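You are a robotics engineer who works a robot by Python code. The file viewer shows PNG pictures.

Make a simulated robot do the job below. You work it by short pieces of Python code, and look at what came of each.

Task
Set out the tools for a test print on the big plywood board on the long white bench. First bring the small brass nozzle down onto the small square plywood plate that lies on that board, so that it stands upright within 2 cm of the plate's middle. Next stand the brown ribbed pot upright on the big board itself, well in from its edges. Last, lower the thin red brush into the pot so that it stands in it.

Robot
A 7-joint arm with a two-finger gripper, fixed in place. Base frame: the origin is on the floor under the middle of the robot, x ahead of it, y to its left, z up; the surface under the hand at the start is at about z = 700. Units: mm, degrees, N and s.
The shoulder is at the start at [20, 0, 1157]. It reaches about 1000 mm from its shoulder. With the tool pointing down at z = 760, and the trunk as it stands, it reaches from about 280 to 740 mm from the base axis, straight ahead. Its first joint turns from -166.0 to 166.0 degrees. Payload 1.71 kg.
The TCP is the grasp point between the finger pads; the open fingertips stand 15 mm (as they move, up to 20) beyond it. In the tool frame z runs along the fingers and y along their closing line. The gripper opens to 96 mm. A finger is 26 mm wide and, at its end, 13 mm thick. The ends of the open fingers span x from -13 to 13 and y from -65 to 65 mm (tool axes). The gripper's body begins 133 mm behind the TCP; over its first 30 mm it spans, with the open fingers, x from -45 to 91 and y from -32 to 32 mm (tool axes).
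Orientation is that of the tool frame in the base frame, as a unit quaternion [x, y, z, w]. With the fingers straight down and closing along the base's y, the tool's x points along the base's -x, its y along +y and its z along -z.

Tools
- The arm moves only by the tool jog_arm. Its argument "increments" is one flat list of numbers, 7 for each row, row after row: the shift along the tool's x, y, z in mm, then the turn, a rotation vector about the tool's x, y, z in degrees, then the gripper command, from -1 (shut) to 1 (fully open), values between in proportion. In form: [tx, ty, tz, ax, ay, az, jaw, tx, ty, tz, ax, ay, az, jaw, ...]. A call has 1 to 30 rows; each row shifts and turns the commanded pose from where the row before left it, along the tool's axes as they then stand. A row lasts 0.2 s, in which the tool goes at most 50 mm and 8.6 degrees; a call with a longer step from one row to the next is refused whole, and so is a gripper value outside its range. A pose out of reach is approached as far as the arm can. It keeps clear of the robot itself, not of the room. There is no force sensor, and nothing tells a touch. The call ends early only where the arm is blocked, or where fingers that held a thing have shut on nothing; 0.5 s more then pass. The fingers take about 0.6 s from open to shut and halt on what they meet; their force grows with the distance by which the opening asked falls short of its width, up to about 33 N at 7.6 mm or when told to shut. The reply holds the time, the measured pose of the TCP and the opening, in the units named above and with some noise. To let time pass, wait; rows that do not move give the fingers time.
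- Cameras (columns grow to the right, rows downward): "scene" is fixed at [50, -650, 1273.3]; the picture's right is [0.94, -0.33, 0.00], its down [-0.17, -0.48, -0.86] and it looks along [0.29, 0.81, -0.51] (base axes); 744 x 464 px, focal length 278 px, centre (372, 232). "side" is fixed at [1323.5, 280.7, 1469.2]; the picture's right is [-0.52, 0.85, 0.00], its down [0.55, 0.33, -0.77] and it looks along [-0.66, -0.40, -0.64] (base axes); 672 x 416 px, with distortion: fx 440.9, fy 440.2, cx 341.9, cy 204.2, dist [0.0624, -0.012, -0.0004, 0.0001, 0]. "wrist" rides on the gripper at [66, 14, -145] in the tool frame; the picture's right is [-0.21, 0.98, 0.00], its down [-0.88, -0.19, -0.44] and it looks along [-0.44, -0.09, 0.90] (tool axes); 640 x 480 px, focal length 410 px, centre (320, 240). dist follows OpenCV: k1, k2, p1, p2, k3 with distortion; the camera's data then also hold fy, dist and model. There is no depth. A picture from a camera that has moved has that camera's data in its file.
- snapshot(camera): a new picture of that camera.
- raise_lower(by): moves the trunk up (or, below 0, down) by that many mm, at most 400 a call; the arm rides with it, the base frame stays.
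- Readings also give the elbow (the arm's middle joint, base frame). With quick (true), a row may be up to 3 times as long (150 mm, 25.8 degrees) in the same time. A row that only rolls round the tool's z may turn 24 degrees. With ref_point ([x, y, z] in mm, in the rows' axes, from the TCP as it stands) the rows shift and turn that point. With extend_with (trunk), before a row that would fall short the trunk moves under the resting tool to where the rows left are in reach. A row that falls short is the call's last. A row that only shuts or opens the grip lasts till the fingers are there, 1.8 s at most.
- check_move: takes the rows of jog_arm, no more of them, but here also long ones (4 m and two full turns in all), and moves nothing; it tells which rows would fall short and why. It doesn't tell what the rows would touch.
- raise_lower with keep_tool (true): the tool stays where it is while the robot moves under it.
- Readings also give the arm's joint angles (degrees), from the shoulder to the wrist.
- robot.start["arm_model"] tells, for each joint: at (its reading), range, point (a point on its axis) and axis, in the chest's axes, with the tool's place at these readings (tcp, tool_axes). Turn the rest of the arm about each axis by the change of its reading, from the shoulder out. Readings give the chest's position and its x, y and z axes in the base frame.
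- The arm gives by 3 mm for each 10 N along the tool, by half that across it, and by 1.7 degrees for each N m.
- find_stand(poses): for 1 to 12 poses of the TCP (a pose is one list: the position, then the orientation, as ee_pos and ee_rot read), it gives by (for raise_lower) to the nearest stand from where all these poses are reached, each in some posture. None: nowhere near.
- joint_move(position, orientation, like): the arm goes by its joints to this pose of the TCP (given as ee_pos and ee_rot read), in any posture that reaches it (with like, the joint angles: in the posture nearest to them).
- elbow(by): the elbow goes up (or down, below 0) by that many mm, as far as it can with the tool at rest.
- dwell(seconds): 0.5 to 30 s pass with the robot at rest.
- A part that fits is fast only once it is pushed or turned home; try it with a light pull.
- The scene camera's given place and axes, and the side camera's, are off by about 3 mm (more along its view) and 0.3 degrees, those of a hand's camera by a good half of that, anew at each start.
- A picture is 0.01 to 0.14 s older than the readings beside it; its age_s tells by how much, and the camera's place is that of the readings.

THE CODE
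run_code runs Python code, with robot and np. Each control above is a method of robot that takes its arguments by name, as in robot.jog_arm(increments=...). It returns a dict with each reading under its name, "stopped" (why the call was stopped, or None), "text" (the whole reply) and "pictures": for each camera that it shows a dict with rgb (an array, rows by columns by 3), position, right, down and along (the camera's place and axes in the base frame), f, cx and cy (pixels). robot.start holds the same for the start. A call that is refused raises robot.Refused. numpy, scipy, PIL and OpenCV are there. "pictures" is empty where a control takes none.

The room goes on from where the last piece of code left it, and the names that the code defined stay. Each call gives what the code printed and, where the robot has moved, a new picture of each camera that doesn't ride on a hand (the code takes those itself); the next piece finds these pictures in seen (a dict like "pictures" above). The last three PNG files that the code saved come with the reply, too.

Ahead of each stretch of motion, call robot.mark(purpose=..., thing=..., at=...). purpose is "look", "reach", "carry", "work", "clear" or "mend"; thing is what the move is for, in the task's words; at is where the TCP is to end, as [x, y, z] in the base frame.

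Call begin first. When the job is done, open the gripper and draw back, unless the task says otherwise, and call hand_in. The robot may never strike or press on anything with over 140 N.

Request:
begin()

```text
The code runs in /workdir/runs/start0.
time: 0.0
ee_pos: [470.2, -371.2, 1072.3]
ee_rot: [0.0, 1.0, 0.0, -0.001]
gripper_width: 95.9
joint angles: [37.7, 33.7, -4.8, 86.2, 3.7, 59.6, -43.6]
elbow: [221.0, -160.8, 1472.2]
trunk travel left (down, up): [-236.0, 149.0]
chest position: [19.0, -0.1, 1156.3]
chest axes: [[0.9999, -0.0003, -0.0166], [0.0003, 1.0, 0.0], [0.0166, 0.0, 0.9999]]
at 0 s; pictures: scene, side
```

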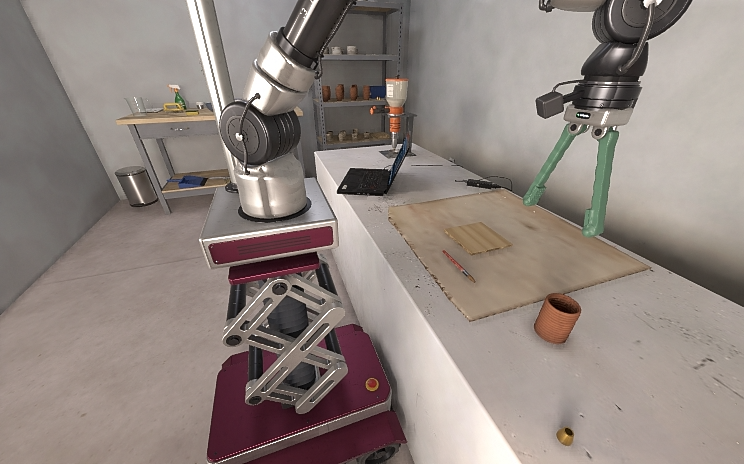

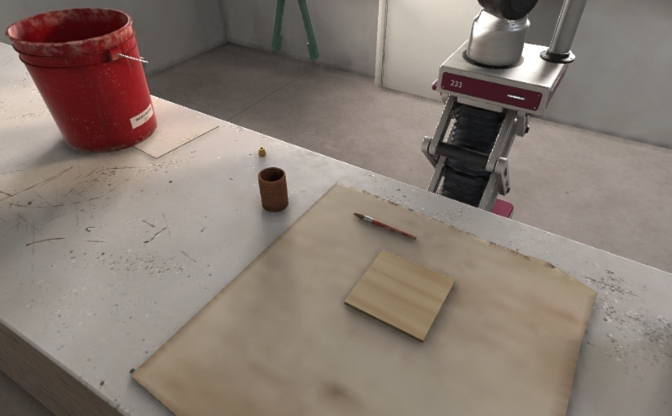

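```python
from PIL import Image
import cv2
print(robot.start.keys())
print(robot.start['text'])
print(robot.start['arm_model'])
P0=robot.start['pictures']
for k,v in P0.items():
    print(k,{a:b for a,b in v.items() if a!='rgb'})
w=robot.snapshot(camera='wrist')
print(w['text'])
W0=w['pictures']['wrist']
print({a:b for a,b in W0.items() if a!='rgb'})
Image.fromarray(W0['rgb']).save('w0.png')
def crop(p,box,s,name):
    im=Image.fromarray(p['rgb']).crop(box)
    im=im.resize((im.width*s,im.height*s),Image.BICUBIC); im.save(name)
crop(P0['scene'],(370,170,690,464),4,'s.png')
crop(P0['side'],(230,130,480,350),5,'d.png')
```

```text
dict_keys(['stopped', 'text', 'time', 'ee_pos', 'ee_rot', 'gripper_width', 'joint angles', 'elbow', 'trunk travel left (down, up)', 'chest position', 'chest axes', 'pictures', 'arm_model'])
time: 0.0
ee_pos: [470.2, -371.2, 1072.3]
ee_rot: [0.0, 1.0, 0.0, -0.001]
gripper_width: 95.9
joint angles: [37.7, 33.7, -4.8, 86.2, 3.7, 59.6, -43.6]
elbow: [221.0, -160.8, 1472.2]
trunk travel left (down, up): [-236.0, 149.0]
chest position: [19.0, -0.1, 1156.3]
chest axes: [[0.9999, -0.0003, -0.0166], [0.0003, 1.0, 0.0], [0.0166, 0.0, 0.9999]]
{'at': [37.74, 33.69, -4.81, 86.2, 3.69, 59.56, -43.56], 'range': [[-164.0, 164.0], [-84.0, 118.0], [-147.0, 147.0], [2.0, 147.0], [-164.0, 164.0], [-115.0, 115.0], [-172.0, 172.0]], 'point': [[3.6, 0.0, -168.9], [0.8, 0.0, 0.5], [52.1, -41.0, 101.8], [195.4, -158.7, 317.4], [279.3, -234.6, 298.6], [426.2, -371.1, 187.1], [428.4, -371.2, 117.1]], 'axis': [[0.0166, 0.0, -0.9999], [0.612, 0.7908, 0.0102], [0.4248, -0.3395, 0.8392], [0.6658, 0.7453, -0.0355], [0.6402, -0.5951, -0.4858], [0.6891, 0.7244, 0.0208], [0.0317, -0.0014, -0.9995]], 'slides': [False, False, False, False, False, False, False], 'tcp': [434.3, -371.5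, -69.8], 'tool_axes': [[-0.9995, 0.0003, -0.0317], [0.0004, 1.0, -0.0014], [0.0317, -0.0014, -0.9995]]}
scene {'position': array([  50. , -650. , 1273.3]), 'right': array([ 0.9424, -0.3345,  0.    ]), 'down': array([-0.1715, -0.4832, -0.8586]), 'along': array([ 0.2872,  0.8091, -0.5127]), 'f': 277.7, 'cx': 372.0, 'cy': 232.0, 'age_s': 0.072}
wrist {'position': array([ 405.9, -357.8, 1216.8]), 'right': array([ 2.071e-01,  9.783e-01, -8.000e-04]), 'down': array([ 0.8772, -0.1853,  0.443 ]), 'along': array([ 0.4333, -0.0925, -0.8965]), 'f': 410.4, 'cx': 320.0, 'cy': 240.0, 'age_s': 0.022}
side {'position': array([1323.5,  280.7, 1469.2]), 'right': array([-0.5194,  0.8545,  0.    ]), 'down': array([ 0.5461,  0.3319, -0.7692]), 'along': array([-0.6573, -0.3995, -0.639 ]), 'f': 440.9, 'cx': 341.9, 'cy': 204.2, 'fy': 440.2, 'dist': array([ 0.0624, -0.012 , -0.0004,  0.0001,  0.    ]), 'model': 'radial', 'age_s': 0.066}
taken
{'position': array([ 405.9, -357.8, 1216.8]), 'right': array([ 2.071e-01,  9.783e-01, -8.000e-04]), 'down': array([ 0.8772, -0.1853,  0.443 ]), 'along': array([ 0.4333, -0.0925, -0.8965]), 'f': 410.4, 'cx': 320.0, 'cy': 240.0, 'age_s': 0.022}
at 0 s; pictures: w0.png, s.png, d.png
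```

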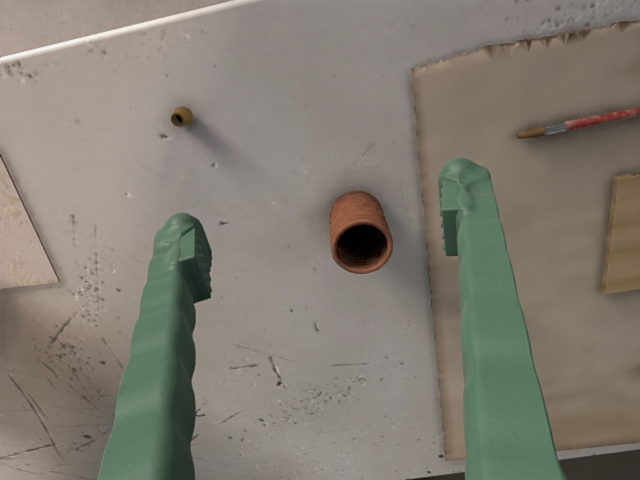

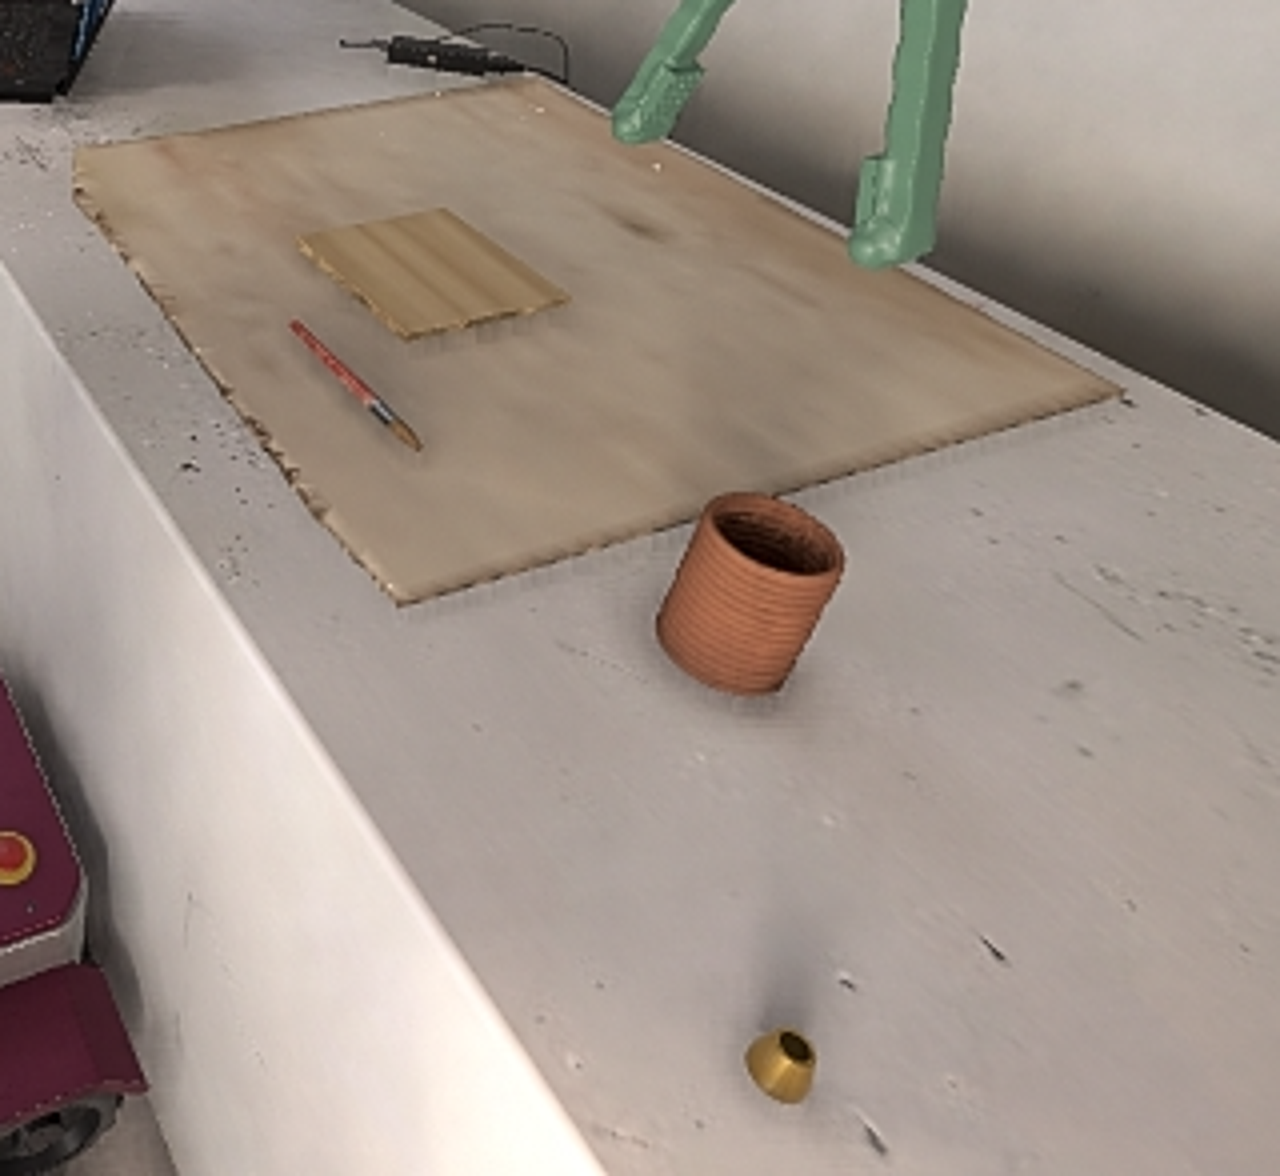

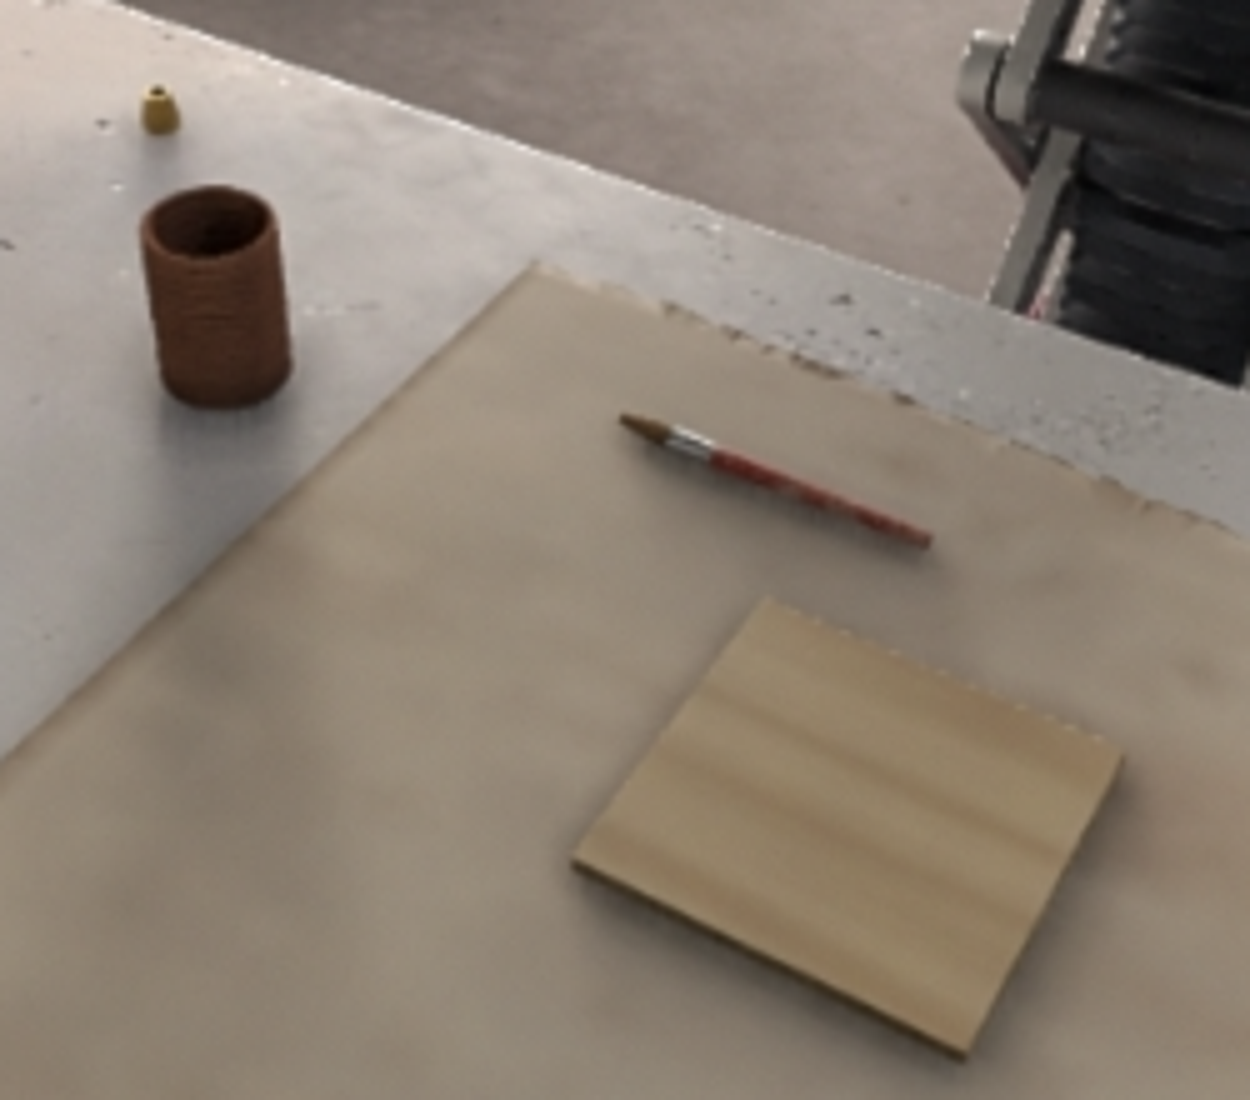

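```python
from scipy.spatial.transform import Rotation as R
from scipy.optimize import least_squares
def ray(p,u,v):
    fy=p.get('fy',p['f'])
    if 'dist' in p:
        K=np.array([[p['f'],0,p['cx']],[0,fy,p['cy']],[0,0,1]])
        x,y=cv2.undistortPoints(np.array([[[u,v]]],float),K,np.array(p['dist']))[0,0]
    else:
        x,y=(u-p['cx'])/p['f'],(v-p['cy'])/fy
    d=x*np.array(p['right'])+y*np.array(p['down'])+np.array(p['along'])
    return np.array(p['position'],float),d/np.linalg.norm(d)
def proj(p,X):
    X=np.atleast_2d(X)-np.array(p['position'])
    z=X@p['along'];x=X@p['right']/z;y=X@p['down']/z
    if 'dist' in p:
        k1,k2,p1,p2,k3=p['dist'];r2=x*x+y*y;k=1+k1*r2+k2*r2*r2+k3*r2**3
        x,y=x*k+2*p1*x*y+p2*(r2+2*x*x),y*k+p1*(r2+2*y*y)+2*p2*x*y
    return np.stack([p['cx']+p['f']*x,p['cy']+p.get('fy',p['f'])*y],1)
def onz(p,u,v,z):
    o,d=ray(p,u,v);return o+d*(z-o[2])/d[2]
def tri(*obs):
    A=np.zeros((3,3));b=np.zeros(3);L=[]
    for p,u,v in obs:
        o,d=ray(p,u,v);M=np.eye(3)-np.outer(d,d);A+=M;b+=M@o;L.append((M,o))
    X=np.linalg.solve(A,b)
    return X.round(1),[round(float(np.linalg.norm(M@(X-o))),1) for M,o in L]
from PIL import ImageDraw
def tile(p,c,h,s,pts=None,grid=10):
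    box=(int(c[0]-h),int(c[1]-h),int(c[0]+h),int(c[1]+h))
    im=Image.fromarray(p['rgb']).crop(box);im=im.resize((im.width*s,im.height*s),Image.BICUBIC)
    d=ImageDraw.Draw(im)
    for u in range((box[0]//grid+1)*grid,box[2],grid):
        d.line([((u-box[0])*s,0),((u-box[0])*s,8)],fill='cyan');d.text(((u-box[0])*s+2,8),str(u),fill='cyan')
    for v in range((box[1]//grid+1)*grid,box[3],grid):
        d.line([(0,(v-box[1])*s),(8,(v-box[1])*s)],fill='cyan');d.text((10,(v-box[1])*s-4),str(v),fill='cyan')
    if pts is not None:
        for u,v in proj(p,pts):
            x,y=(u-box[0])*s,(v-box[1])*s
            d.ellipse([x-1,y-1,x+1,y+1],fill='lime')
    return im
def row(ims,name):
    o=Image.new('RGB',(sum(i.width for i in ims),max(i.height for i in ims)));x=0
    for i in ims:o.paste(i,(x,0));x+=i.width
    o.save(name)
S,D=P0['scene'],P0['side']
s=lambda x,y:(S,370+x/4,170+y/4)
d=lambda x,y:(D,230+x/5,130+y/5)
print('nozzle top',tri(s(795,1046),d(157,91),(W0,177,120)))
print('pot top',tri(s(776,538),d(210,224),(W0,361.5,247)))
print('board corner',tri(s(398,602),d(536,262),(W0,412,68)))
print('board far -y',tri(s(1124,392),(W0,445,459)))
print('plate A',tri(s(408,333),d(768,596),(W0,614,176)))
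print('plate B',tri(s(571,295),d(572,859),(W0,604,293)))
print('plate C',tri(s(443,208),d(967,1050)))
print('plate D',tri(s(298,238),d(1125,752)))
print('brush tip',tri(s(421,449),d(620,417),(W0,516,135)))
print('brush end',tri(s(294,324),d(931,542)))
print('ferrule/red',tri(s(372,402),d(712,455),(W0,566,126)))
row([tile(S,(566,436),20,12),tile(W0,(181,117),20,12),tile(D,(262,152),20,12)],'a.png')
row([tile(S,(558,318),48,5),tile(W0,(361,232),48,5),tile(D,(273,190),48,5)],'b.png')
```

```text
nozzle top (array([ 455.1, -540.2,  724.3]), [0.8, 0.7, 1.1])
pot top (array([ 626.3, -356.7,  798. ]), [1.9, 1.8, 0.7])
board corner (array([ 458.7, -260.7,  703.6]), [0.5, 0.1, 0.4])
board far -y (array([1156.6, -275. ,  703.2]), [0.3, 0.3])
plate A (array([639.4, -21.9, 713.6]), [2.9, 2.8, 3.5])
plate B (array([820.1, -20.3, 713.7]), [1.2, 1.1, 1.5])
plate C (array([818.7, 158.3, 714.1]), [0.8, 0.8])
plate D (array([643.1, 157.7, 713.1]), [1.6, 1.6])
brush tip (array([ 560. , -146.7,  711.2]), [0.7, 0.5, 0.2])
brush end (array([560.6,  30.5, 710. ]), [0.3, 0.3])
ferrule/red (array([560.4, -88.9, 712. ]), [2.1, 2.2, 1.0])
at 0 s; pictures: a.png, b.png
```

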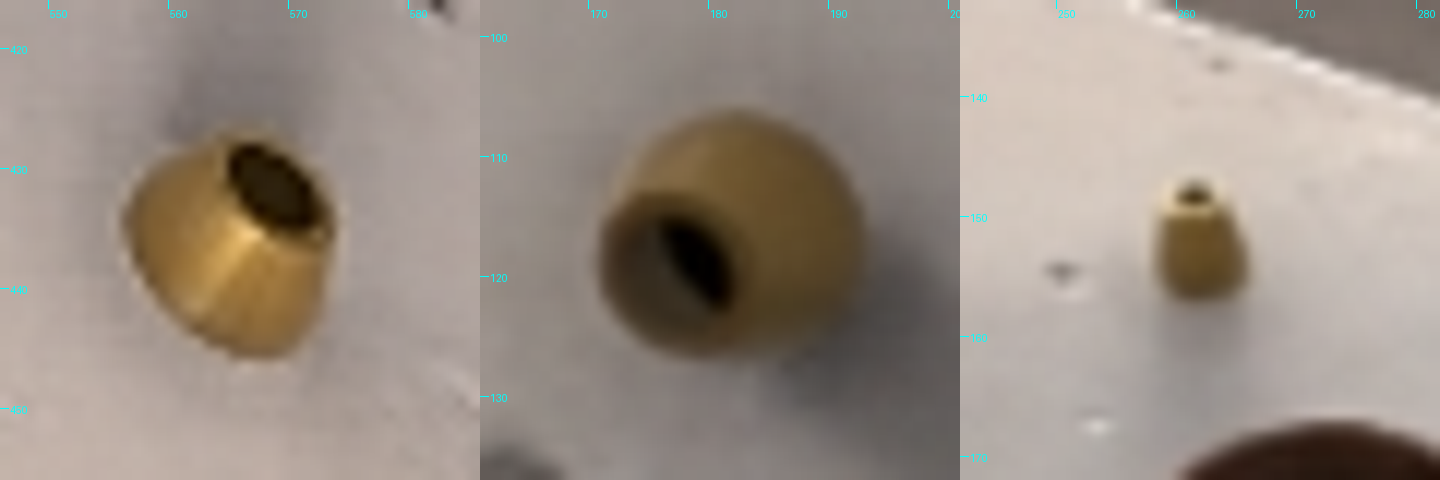

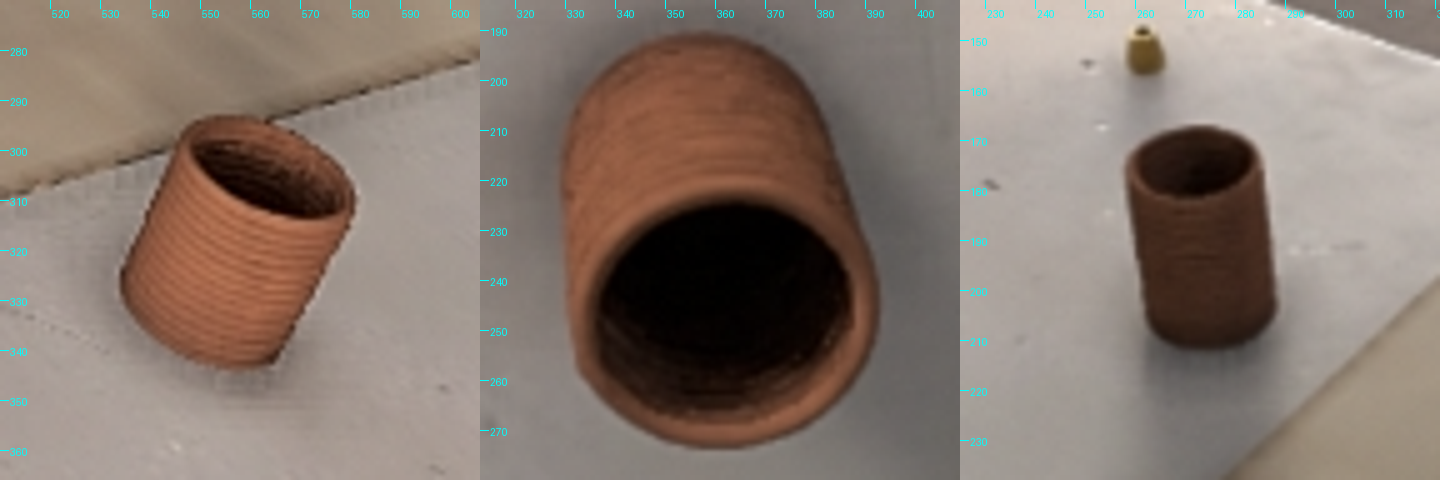

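```python
def circ(c,r,z,n=40):
    a=np.linspace(0,2*np.pi,n,endpoint=False);return np.stack([c[0]+r*np.cos(a),c[1]+r*np.sin(a),z+0*a],1)
pts=np.vstack([circ((455.1,-540.2),12,700),circ((455.1,-540.2),7.5,724.3)])
row([tile(S,(566,436),20,12,pts),tile(W0,(181,117),20,12,pts),tile(D,(262,152),20,12,pts)],'a.png')
pts=np.vstack([circ((626.3,-356.7),36,700),circ((626.3,-356.7),35,798),circ((626.3,-356.7),29,798)])
row([tile(S,(558,318),48,5,pts),tile(W0,(361,232),48,5,pts),tile(D,(273,190),48,5,pts)],'b.png')
pts=np.array([[560.3,y,711] for y in np.linspace(-146.7,30.5,10)])
row([tile(S,(459,266),24,10,pts),tile(W0,(575,122),65,5,pts),tile(D,(385,226),40,6,pts)],'c.png')
# table specks
print(tri(s(847,983),d(102,122),(W0,215,165)),tri(s(876,1140),d(102,122),(W0,163,136)),tri(s(992,948),d(7,244),(W0,223,223)))
```

```text
(array([ 510.5, -525.6,  726.6]), [10.2, 12.6, 13.8]) (array([ 472.8, -573.4,  700.1]), [0.6, 0.5, 0.8]) (array([ 601.6, -536.2,  700.5]), [0.6, 0.6, 0.7])
at 0 s; pictures: a.png, b.png, c.png
```

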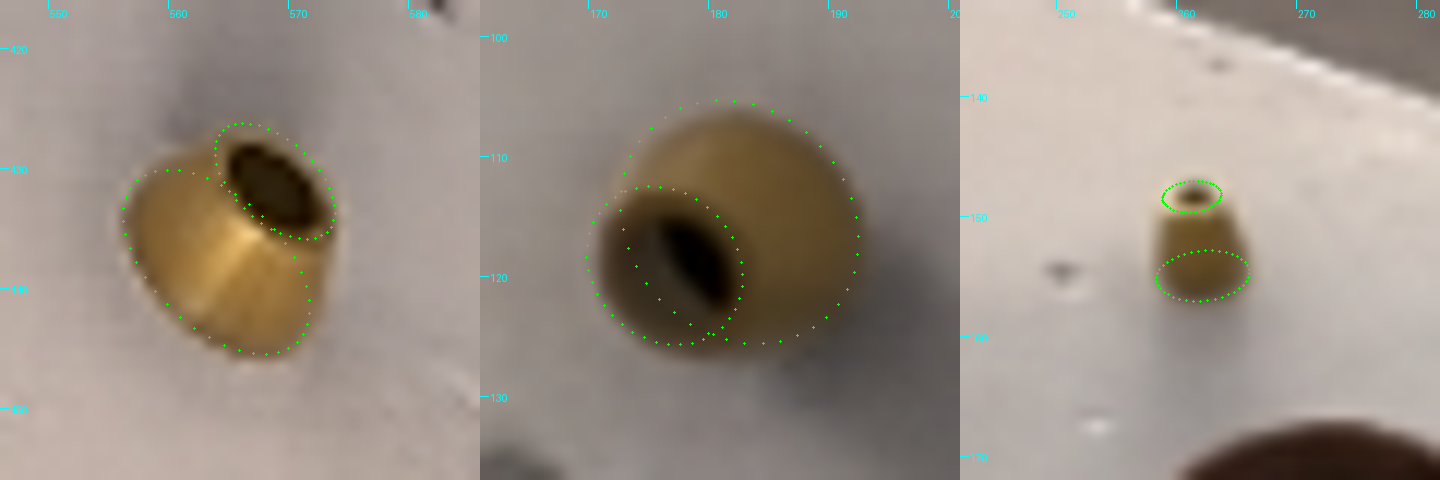

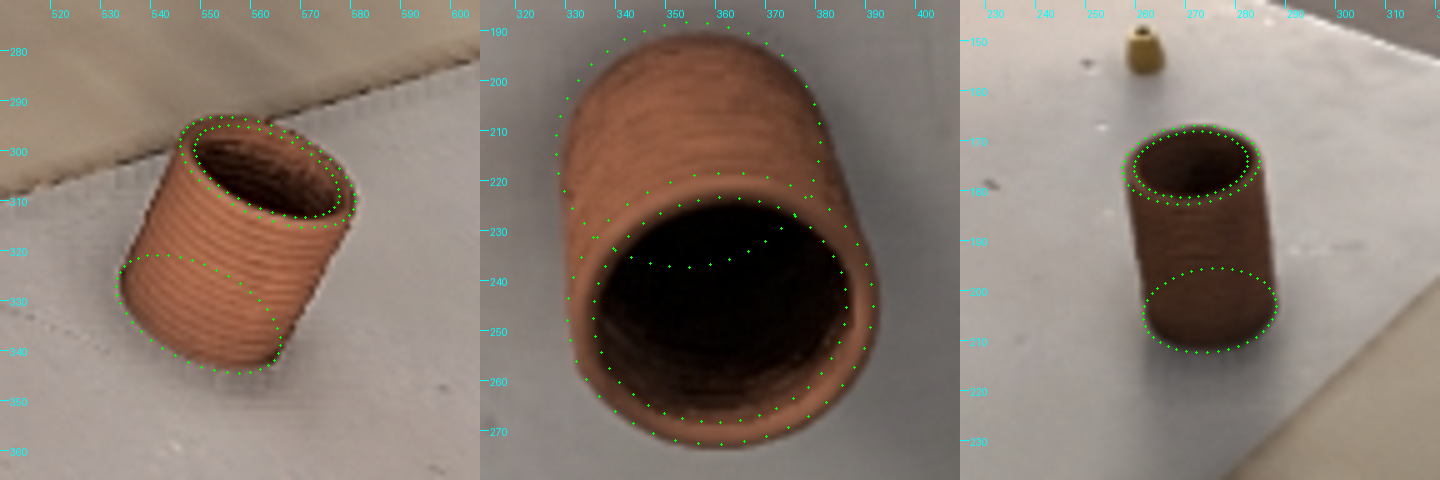

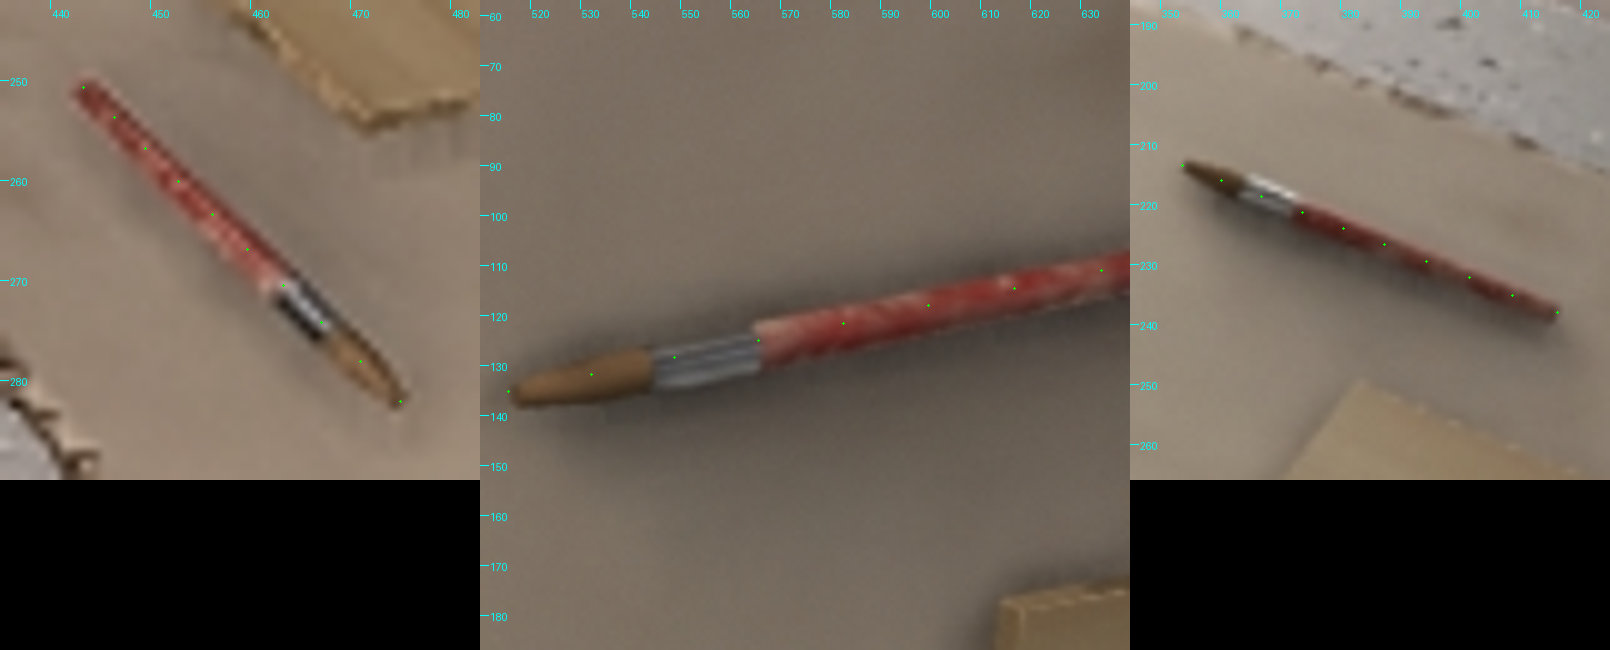

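```python
st=robot.start
def TR(st):return np.array(st['ee_pos'],float),R.from_quat(st['ee_rot'])
p,r=TR(st)
tp=np.array([[x,y,z] for x in(-13,0,13) for y in(-48,48) for z in(-20,0,15)])
pts=p+r.apply(tp)
row([tile(S,(535,192),25,12,pts),tile(S,(594,218),25,12,pts)],'a.png')
row([tile(W0,(185,262),60,6,pts),tile(W0,(465,208),60,6,pts)],'b.png')
row([tile(S,(580,150),100,5),tile(D,(295,35),35,12,pts)],'c.png')
RD=R.from_quat([0,1,0,0])
def ori(yaw,tx=0):return R.from_euler('x',tx,degrees=True)*R.from_euler('z',yaw,degrees=True)*RD
def pose(p,r):return list(map(float,p))+list(map(float,r.as_quat()))
poses=[pose([455,-540,721],ori(0)),pose([730,68,735],ori(0)),pose([626,-357,770],ori(0)),pose([560,-90,720],ori(90,30))]
for q in poses: print(robot.find_stand(poses=[q])['text'])
print(robot.find_stand(poses=poses))
```

```text
by: -100.0
by: None
by: -100.0
by: -100.0
{'stopped': None, 'text': 'by: None', 'by': None, 'pictures': {}}
at 0 s; pictures: scene, side, a.png, b.png, c.png
```

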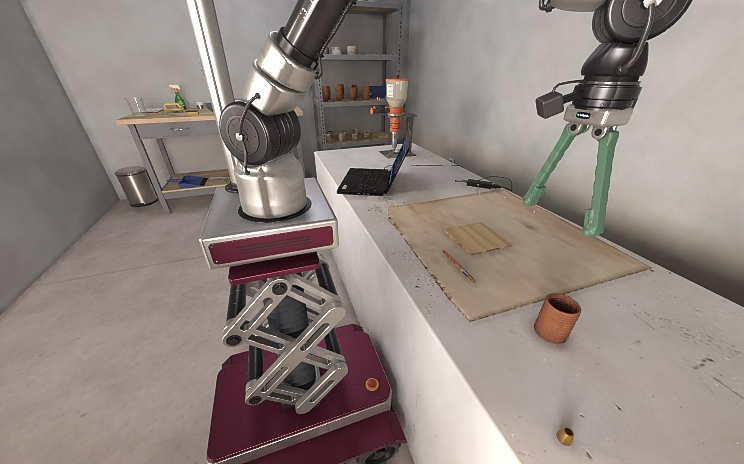

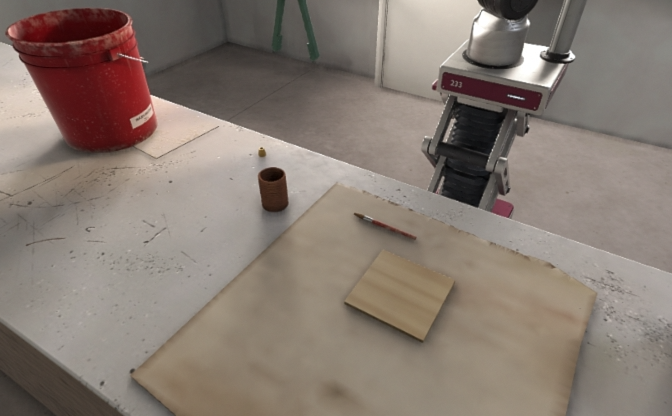

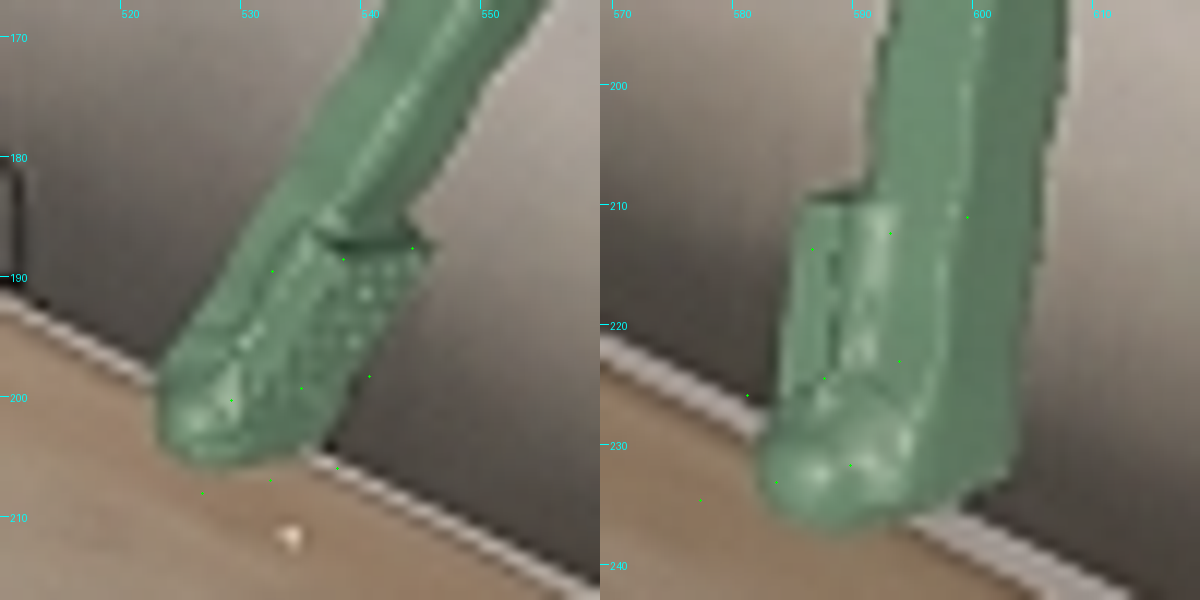

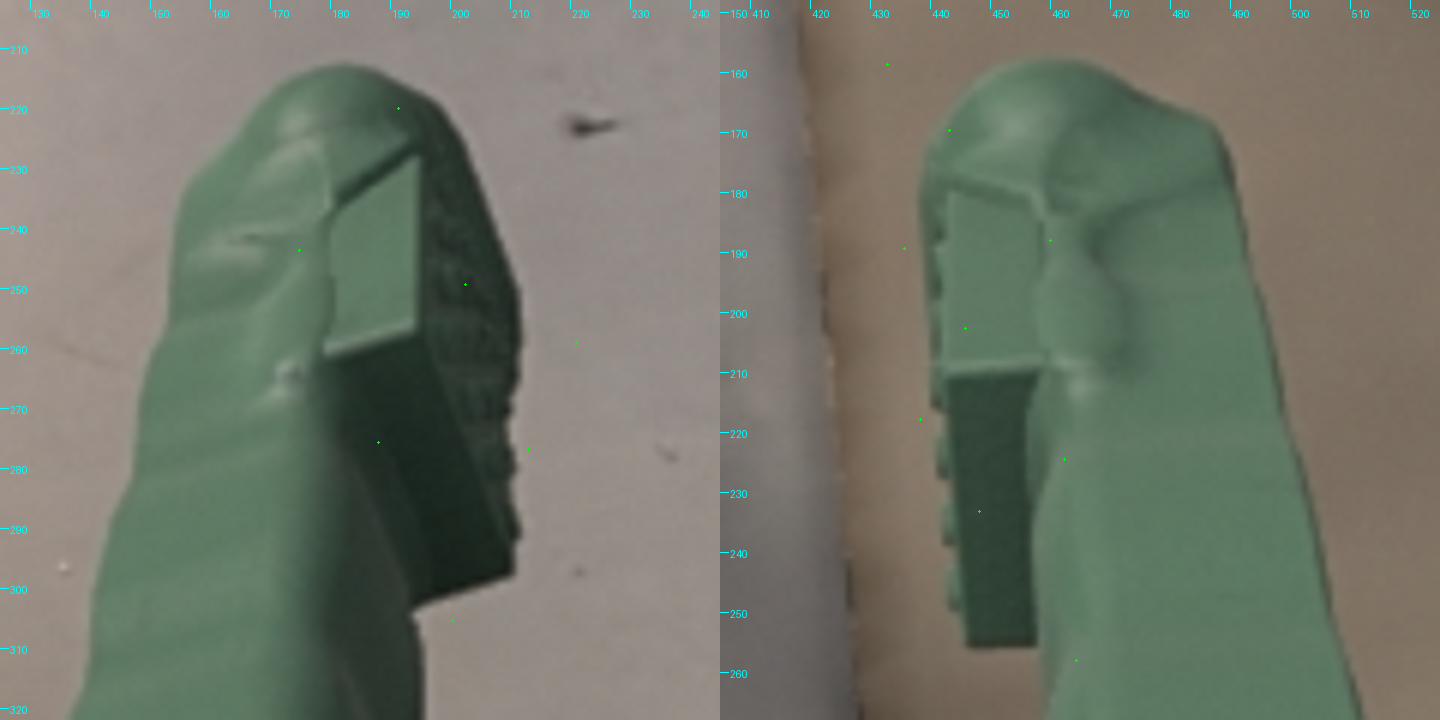

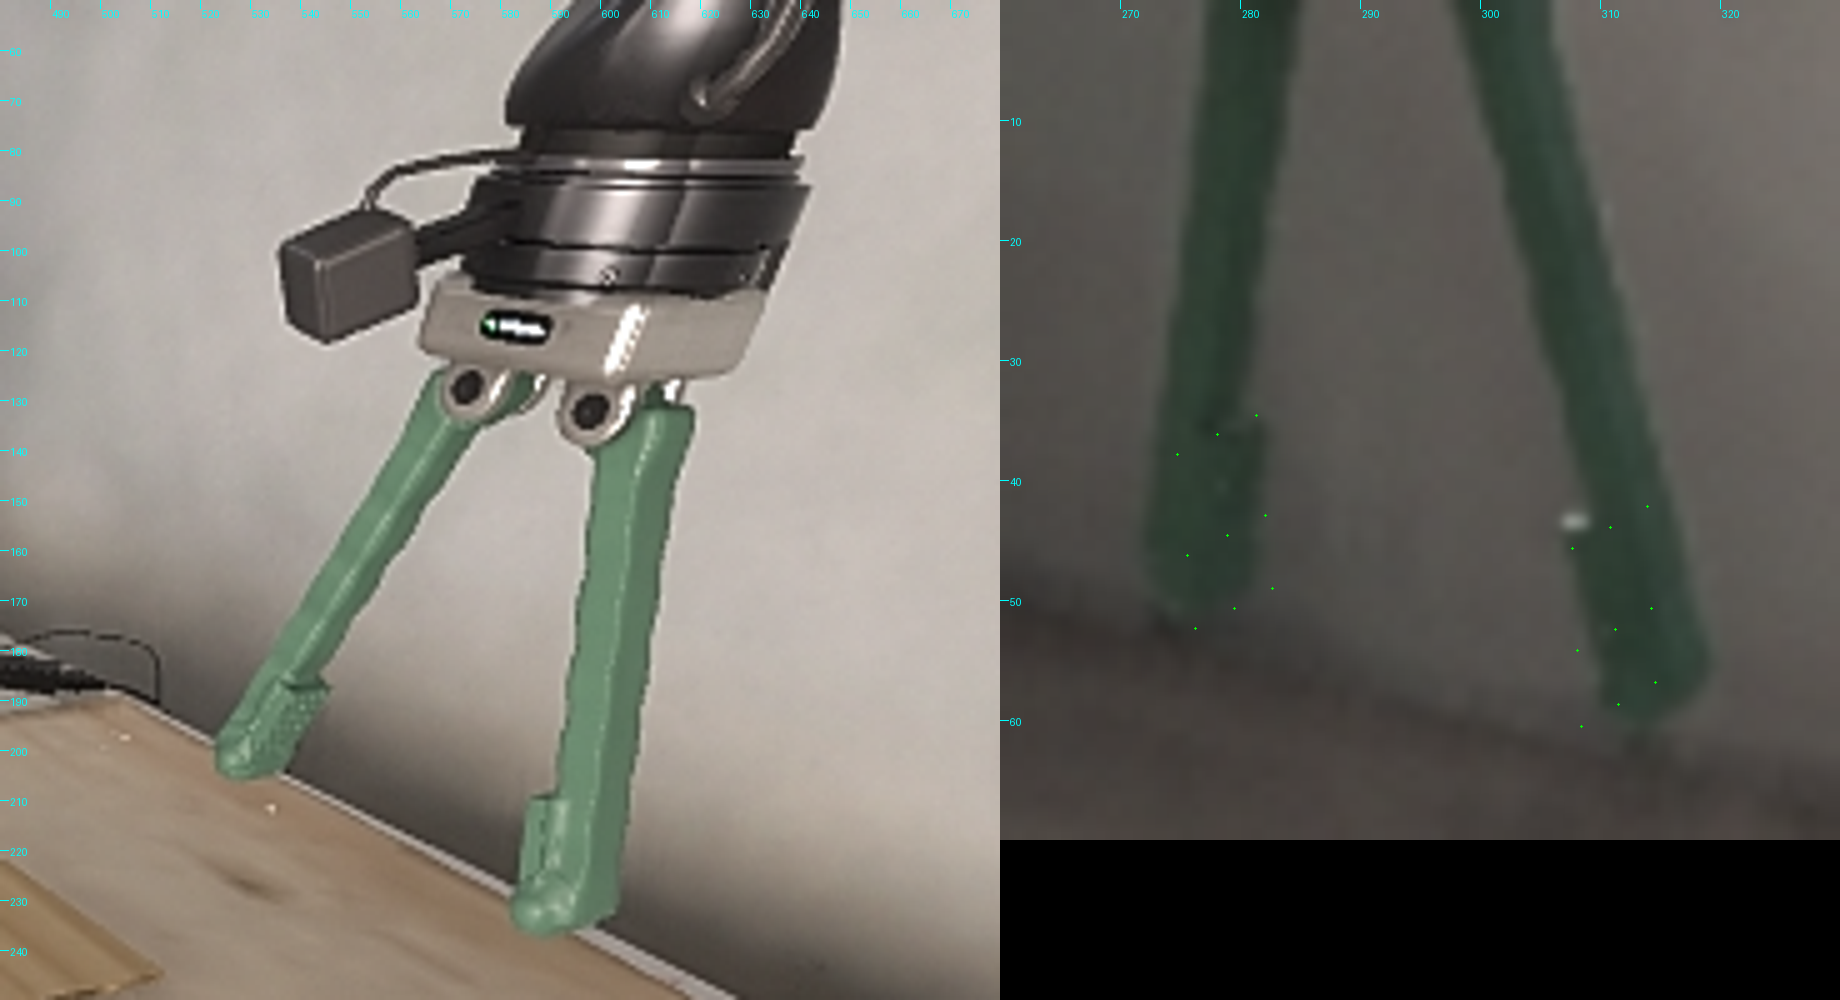

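```python
AM=robot.start['arm_model']
def fk(q,st,dz=0):
    p=np.array(AM['tcp'],float);Rm=np.array(AM['tool_axes'],float).T
    pts=[np.array(a,float) for a in AM['point']]
    for i in range(6,-1,-1):
        ax=np.array(AM['axis'][i]);ax/=np.linalg.norm(ax);c=np.array(AM['point'][i])
        r=R.from_rotvec(ax*np.radians(q[i]-AM['at'][i])).as_matrix()
        p=c+r@(p-c);Rm=r@Rm
        for j in range(i+1,7):pts[j]=c+r@(pts[j]-c)
    C=np.array(st['chest axes']).T;o=np.array(st['chest position'])+[0,0,dz]
    return o+C@p,R.from_matrix(C@Rm),np.array([o+C@a for a in pts])
lo,hi=np.array(AM['range']).T
def ik(p,r,q0,st,dz=0):
    def f(q):
        a,b,_=fk(q,st,dz);return np.r_[a-p,(b*r.inv()).as_rotvec()*300,(q-q0)*0.01]
    o=least_squares(f,np.clip(q0,lo+.1,hi-.1),bounds=(lo,hi));return o.x.round(1),np.linalg.norm(o.fun[:6]).round(1)
q0=np.array(st['joint angles'])
print(fk(q0,st))
for dz in(0,-100,-200):
    for P,r in[([455,-540,721],ori(0)),([730,68,735],ori(0)),([730,68,800],ori(0)),([626,-357,770],ori(0)),([560,-90,720],ori(90,30))]:
        print(dz,P,ik(np.array(P),r,q0,st,dz))
def rel(p0,r0,p1,r1,g):
    return list(map(float,np.r_[r0.inv().apply(np.array(p1)-p0),np.degrees((r0.inv()*r1).as_rotvec()),g]))
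def chk(wps,st):
    p,r=TR(st);rows=[]
    for P,Q in wps:
        rows+=rel(p,r,P,Q,1);p,r=np.array(P,float),Q
    return robot.check_move(increments=rows)['text']
print(chk([([455,-540,800],ori(0)),([455,-540,724],ori(0)),([455,-540,800],ori(0)),([520,-250,850],ori(0)),([730,68,780],ori(0)),([730,68,737],ori(0))],st))
```

```text
(array([ 452.1902471 , -371.19981054, 1079.19375303]), Rotation.from_matrix(array([[-9.99892733e-01, -8.12979675e-04,  1.46240307e-02],
                            [-8.22234057e-04,  9.99999466e-01, -6.26818862e-04],
                            [-1.46235133e-02, -6.38776001e-04, -9.99892867e-01]])), array([[ 1.97959000e+01, -1.01080000e-01,  9.87357130e+02],
       [ 1.98082200e+01, -1.00231399e-01,  1.15678667e+03],
       [ 7.28148589e+01, -4.10893596e+01,  1.25721327e+03],
       [ 2.19760238e+02, -1.58747573e+02,  1.47037977e+03],
       [ 3.03379409e+02, -2.34598547e+02,  1.45016841e+03],
       [ 4.48478999e+02, -3.70999397e+02,  1.33620457e+03],
       [ 4.49483143e+02, -3.71045012e+02,  1.26617450e+03]]))
0 [455, -540, 721] (array([ 50. ,  84.6,  -3.2,  43.6,   4. ,  51.9, -52.8]), np.float64(0.0))
0 [730, 68, 735] (array([-6.9, 88.3, -5.5, 32.4,  6.4, 59.5,  3.5]), np.float64(0.0))
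0 [730, 68, 800] (array([-7.4, 79.4, -5.8, 41. ,  6.6, 59.8,  3. ]), np.float64(0.0))
0 [626, -357, 770] (array([ 29. ,  80.5,  -4.3,  44. ,   5.2,  55.7, -32.6]), np.float64(0.0))
0 [560, -90, 720] (array([  41.9,   80.3,   33.1,   79.2,  -11.1,   40. , -111.1]), np.float64(0.0))
-100 [455, -540, 721] (array([ 49.7,  72.6,  -3.4,  52.7,   3.9,  54.9, -53. ]), np.float64(0.0))
-100 [730, 68, 735] (array([-7.4, 75.5, -5.7, 43.4,  6.3, 61.3,  2.9]), np.float64(0.0))
-100 [730, 68, 800] (array([-7.4, 69.6, -5.5, 45. ,  5.7, 65.6,  3.1]), np.float64(0.0))
-100 [626, -357, 770] (array([ 28.7,  69.8,  -4.5,  49.8,   4.8,  60.5, -32.7]), np.float64(0.0))
-100 [560, -90, 720] (array([  43.5,   68.4,   34.9,   86.4,   -7.5,   43.7, -109. ]), np.float64(0.0))
-200 [455, -540, 721] (array([ 49.5,  63.5,  -3.9,  54.5,   3.9,  62.1, -53.1]), np.float64(0.0))
-200 [730, 68, 735] (array([-7.3, 67. , -5.3, 44.6,  5.3, 68.7,  3.3]), np.float64(0.0))
-200 [730, 68, 800] (array([-7.1, 63.4, -5. , 41. ,  4.6, 75.8,  3.7]), np.float64(0.0))
-200 [626, -357, 770] (array([ 28.8,  62.3,  -4.5,  48.4,   4.3,  69.4, -32.4]), np.float64(0.0))
-200 [560, -90, 720] (array([  44. ,   57.1,   35.6,   89.2,   -1.6,   50.5, -108.8]), np.float64(0.0))
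every row is in reach
at 0 s; pictures: scene, side
```

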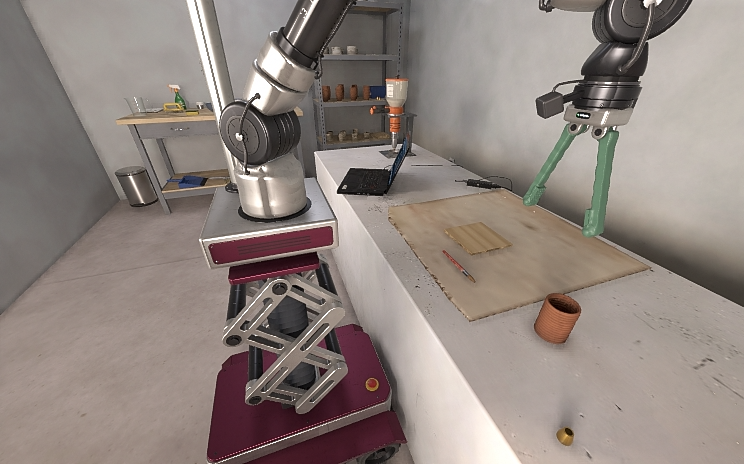

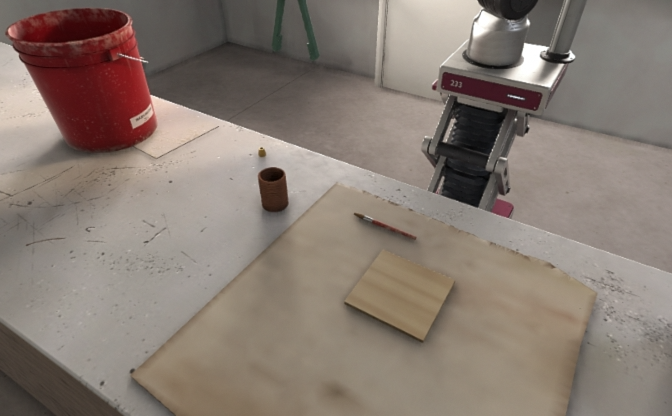

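```python
from scipy.spatial.transform import Slerp
print('board corners',onz(D,597,292,704),onz(D,132,372,704),onz(S,388.5,207,704),onz(S,504,189,704))
G=1.0
def gw(w):return float(np.clip(w/96*2-1,-1,1))
def plan(st,wps,g0,g1=None,vmax=42,wmax=7.5,acc=12,blend=60,endv=4,gspan=(0.1,0.8)):
    """wps: list of (pos,rot). rounded corners, trapezoid speed"""
    p0,r0=TR(st)
    Ps=[p0]+[np.array(w[0],float) for w in wps];Rs=[r0]+[w[1] for w in wps]
    L=np.array([max(np.linalg.norm(Ps[i+1]-Ps[i]),np.degrees((Rs[i].inv()*Rs[i+1]).magnitude())*vmax/wmax,1e-3) for i in range(len(wps))])
    T=np.r_[0,np.cumsum(L)];sl=Slerp(T,R.concatenate(Rs));PA=np.array(Ps)
    lin=lambda t:np.array([np.interp(t,T,PA[:,k]) for k in range(3)])
    def pos(t):
        for i in range(1,len(T)-1):
            b=min(blend,L[i-1]*.5,L[i]*.5)
            if abs(t-T[i])<b:
                u=(t-T[i]+b)/(2*b);return (1-u)**2*lin(T[i]-b)+2*u*(1-u)*Ps[i]+u*u*lin(T[i]+b)
        return lin(t)
    n=1
    while True:
        k=np.arange(n);v=np.minimum(np.minimum(acc*(k+.6),endv+acc*0.7*(n-1-k)),vmax)
        if v.sum()>=T[-1]:break
        n+=1
    ts=np.minimum(np.cumsum(v)*T[-1]/v.sum(),T[-1])
    rows=[];p,r=p0,r0
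    for t in ts:
        g=g0 if g1 is None else g0+(g1-g0)*np.clip((t/T[-1]-gspan[0])/(gspan[1]-gspan[0]),0,1)
        P,Q=pos(t),sl(t);rows.append(rel(p,r,P,Q,g));p,r=P,Q
    return rows
def run(rows):
    global st,G
    assert len(rows)<=30,len(rows)
    st=robot.jog_arm(increments=[x for r_ in rows for x in r_]);G=rows[-1][6]
    print(len(rows),'rows',st['stopped'],st['ee_pos'],st['ee_rot'],st['gripper_width'],st['joint angles'],st['chest position'])
    return st
def wrist(name='w.png'):
    W=robot.snapshot(camera='wrist')['pictures']['wrist'];Image.fromarray(W['rgb']).save(name);return W
robot.mark(purpose='reach',thing='small brass nozzle',at=[455,-540,724])
run(plan(st,[([455.5,-540,850],ori(0)),([455.5,-540,775],ori(0))],1.0,gw(56)))
W1=wrist()
pts=np.vstack([circ((455.1,-540.2),12,700),circ((455.1,-540.2),7.5,724.3)])
c=proj(W1,[455,-540,712])[0]
row([tile(W1,c,50,8,pts)],'a.png')
```

```text
board corners [504.50740426 425.79024566 704.        ] [1149.34303807 -276.12326765  704.        ] [518.92063232 438.80518538 704.        ] [1191.90792931  436.75740158  704.        ]
13 rows None [454.4, -539.2, 775.8] [0.0, 1.0, -0.001, 0.0] 55.8 [51.2, 74.5, -2.6, 55.6, 4.2, 49.3, -54.6] [19.1, -0.1, 1156.3]
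at 4 s; pictures: scene, side, w.png, a.png
```

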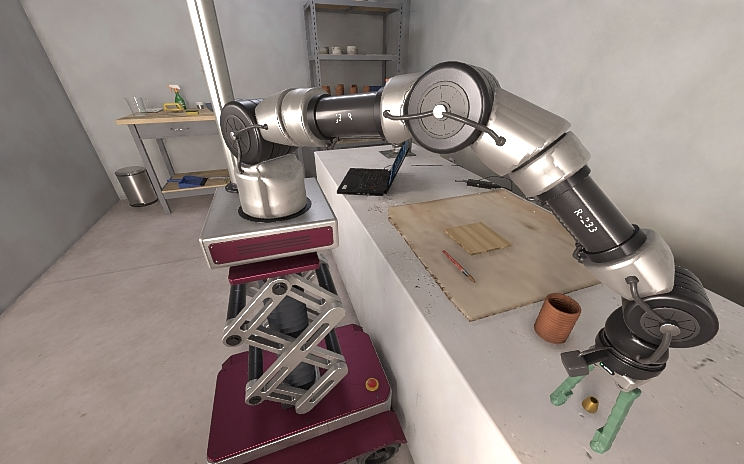

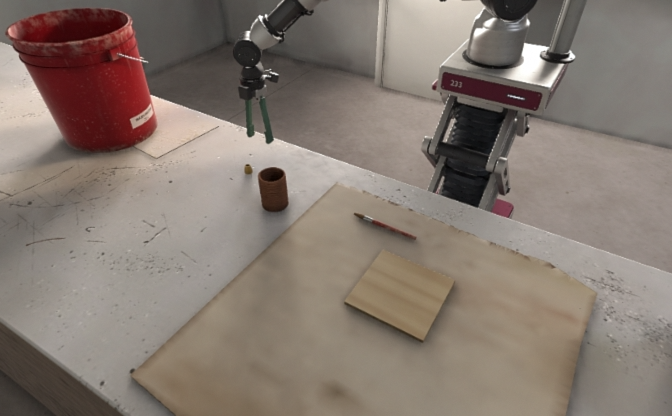

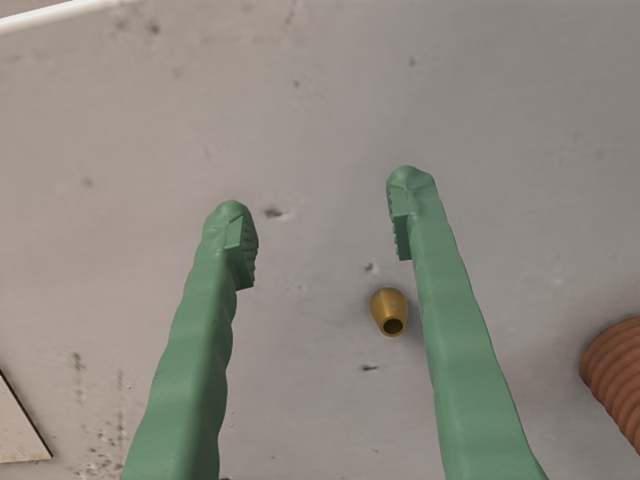

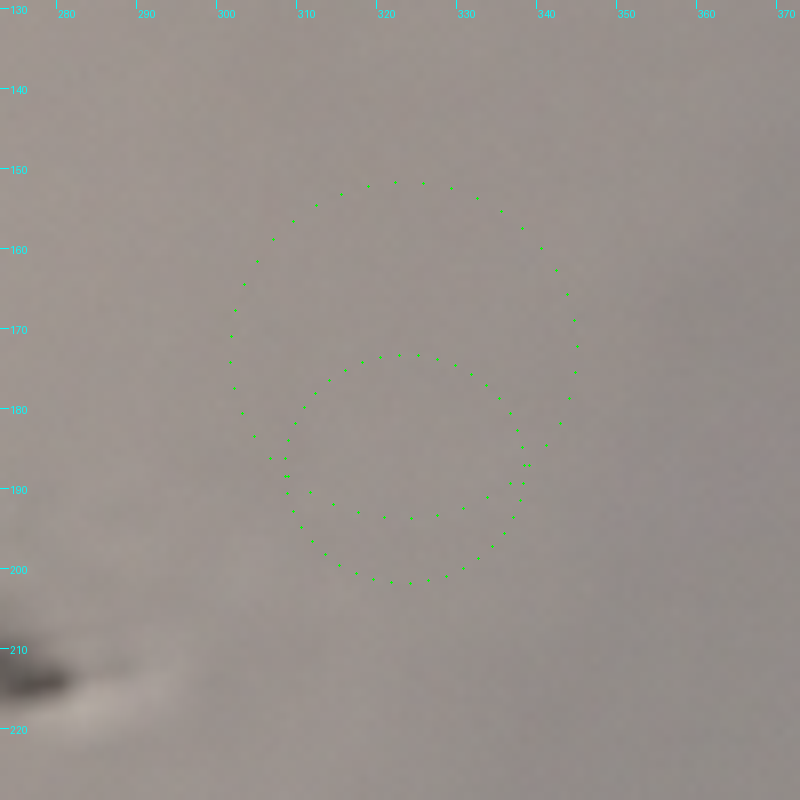

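```python
S1,D1=seen['scene'],seen['side']
W1b=wrist()
S1b=robot.snapshot(camera='scene')['pictures']['scene']
X,e=tri((S1,593.5,401),(D1,247.5,165),(W1,393,326));print(X,e)
pts=np.vstack([circ(X,12,700),circ(X,7.5,724.3)])
row([tile(S1,(591,405),20,10,pts),tile(W1,(390,312),40,5,pts),tile(W1b,(390,312),40,5,pts),tile(D1,(248,169),20,10,pts)],'a.png')
df=np.abs(D1['rgb'].astype(int)-D['rgb']).max(2);Image.fromarray(np.clip(df*4,0,255).astype(np.uint8)).save('b.png')
```

```text
[ 546.9 -517.6  724. ] [1.0, 0.2, 1.0]
at 4 s; pictures: w.png, a.png, b.png
```

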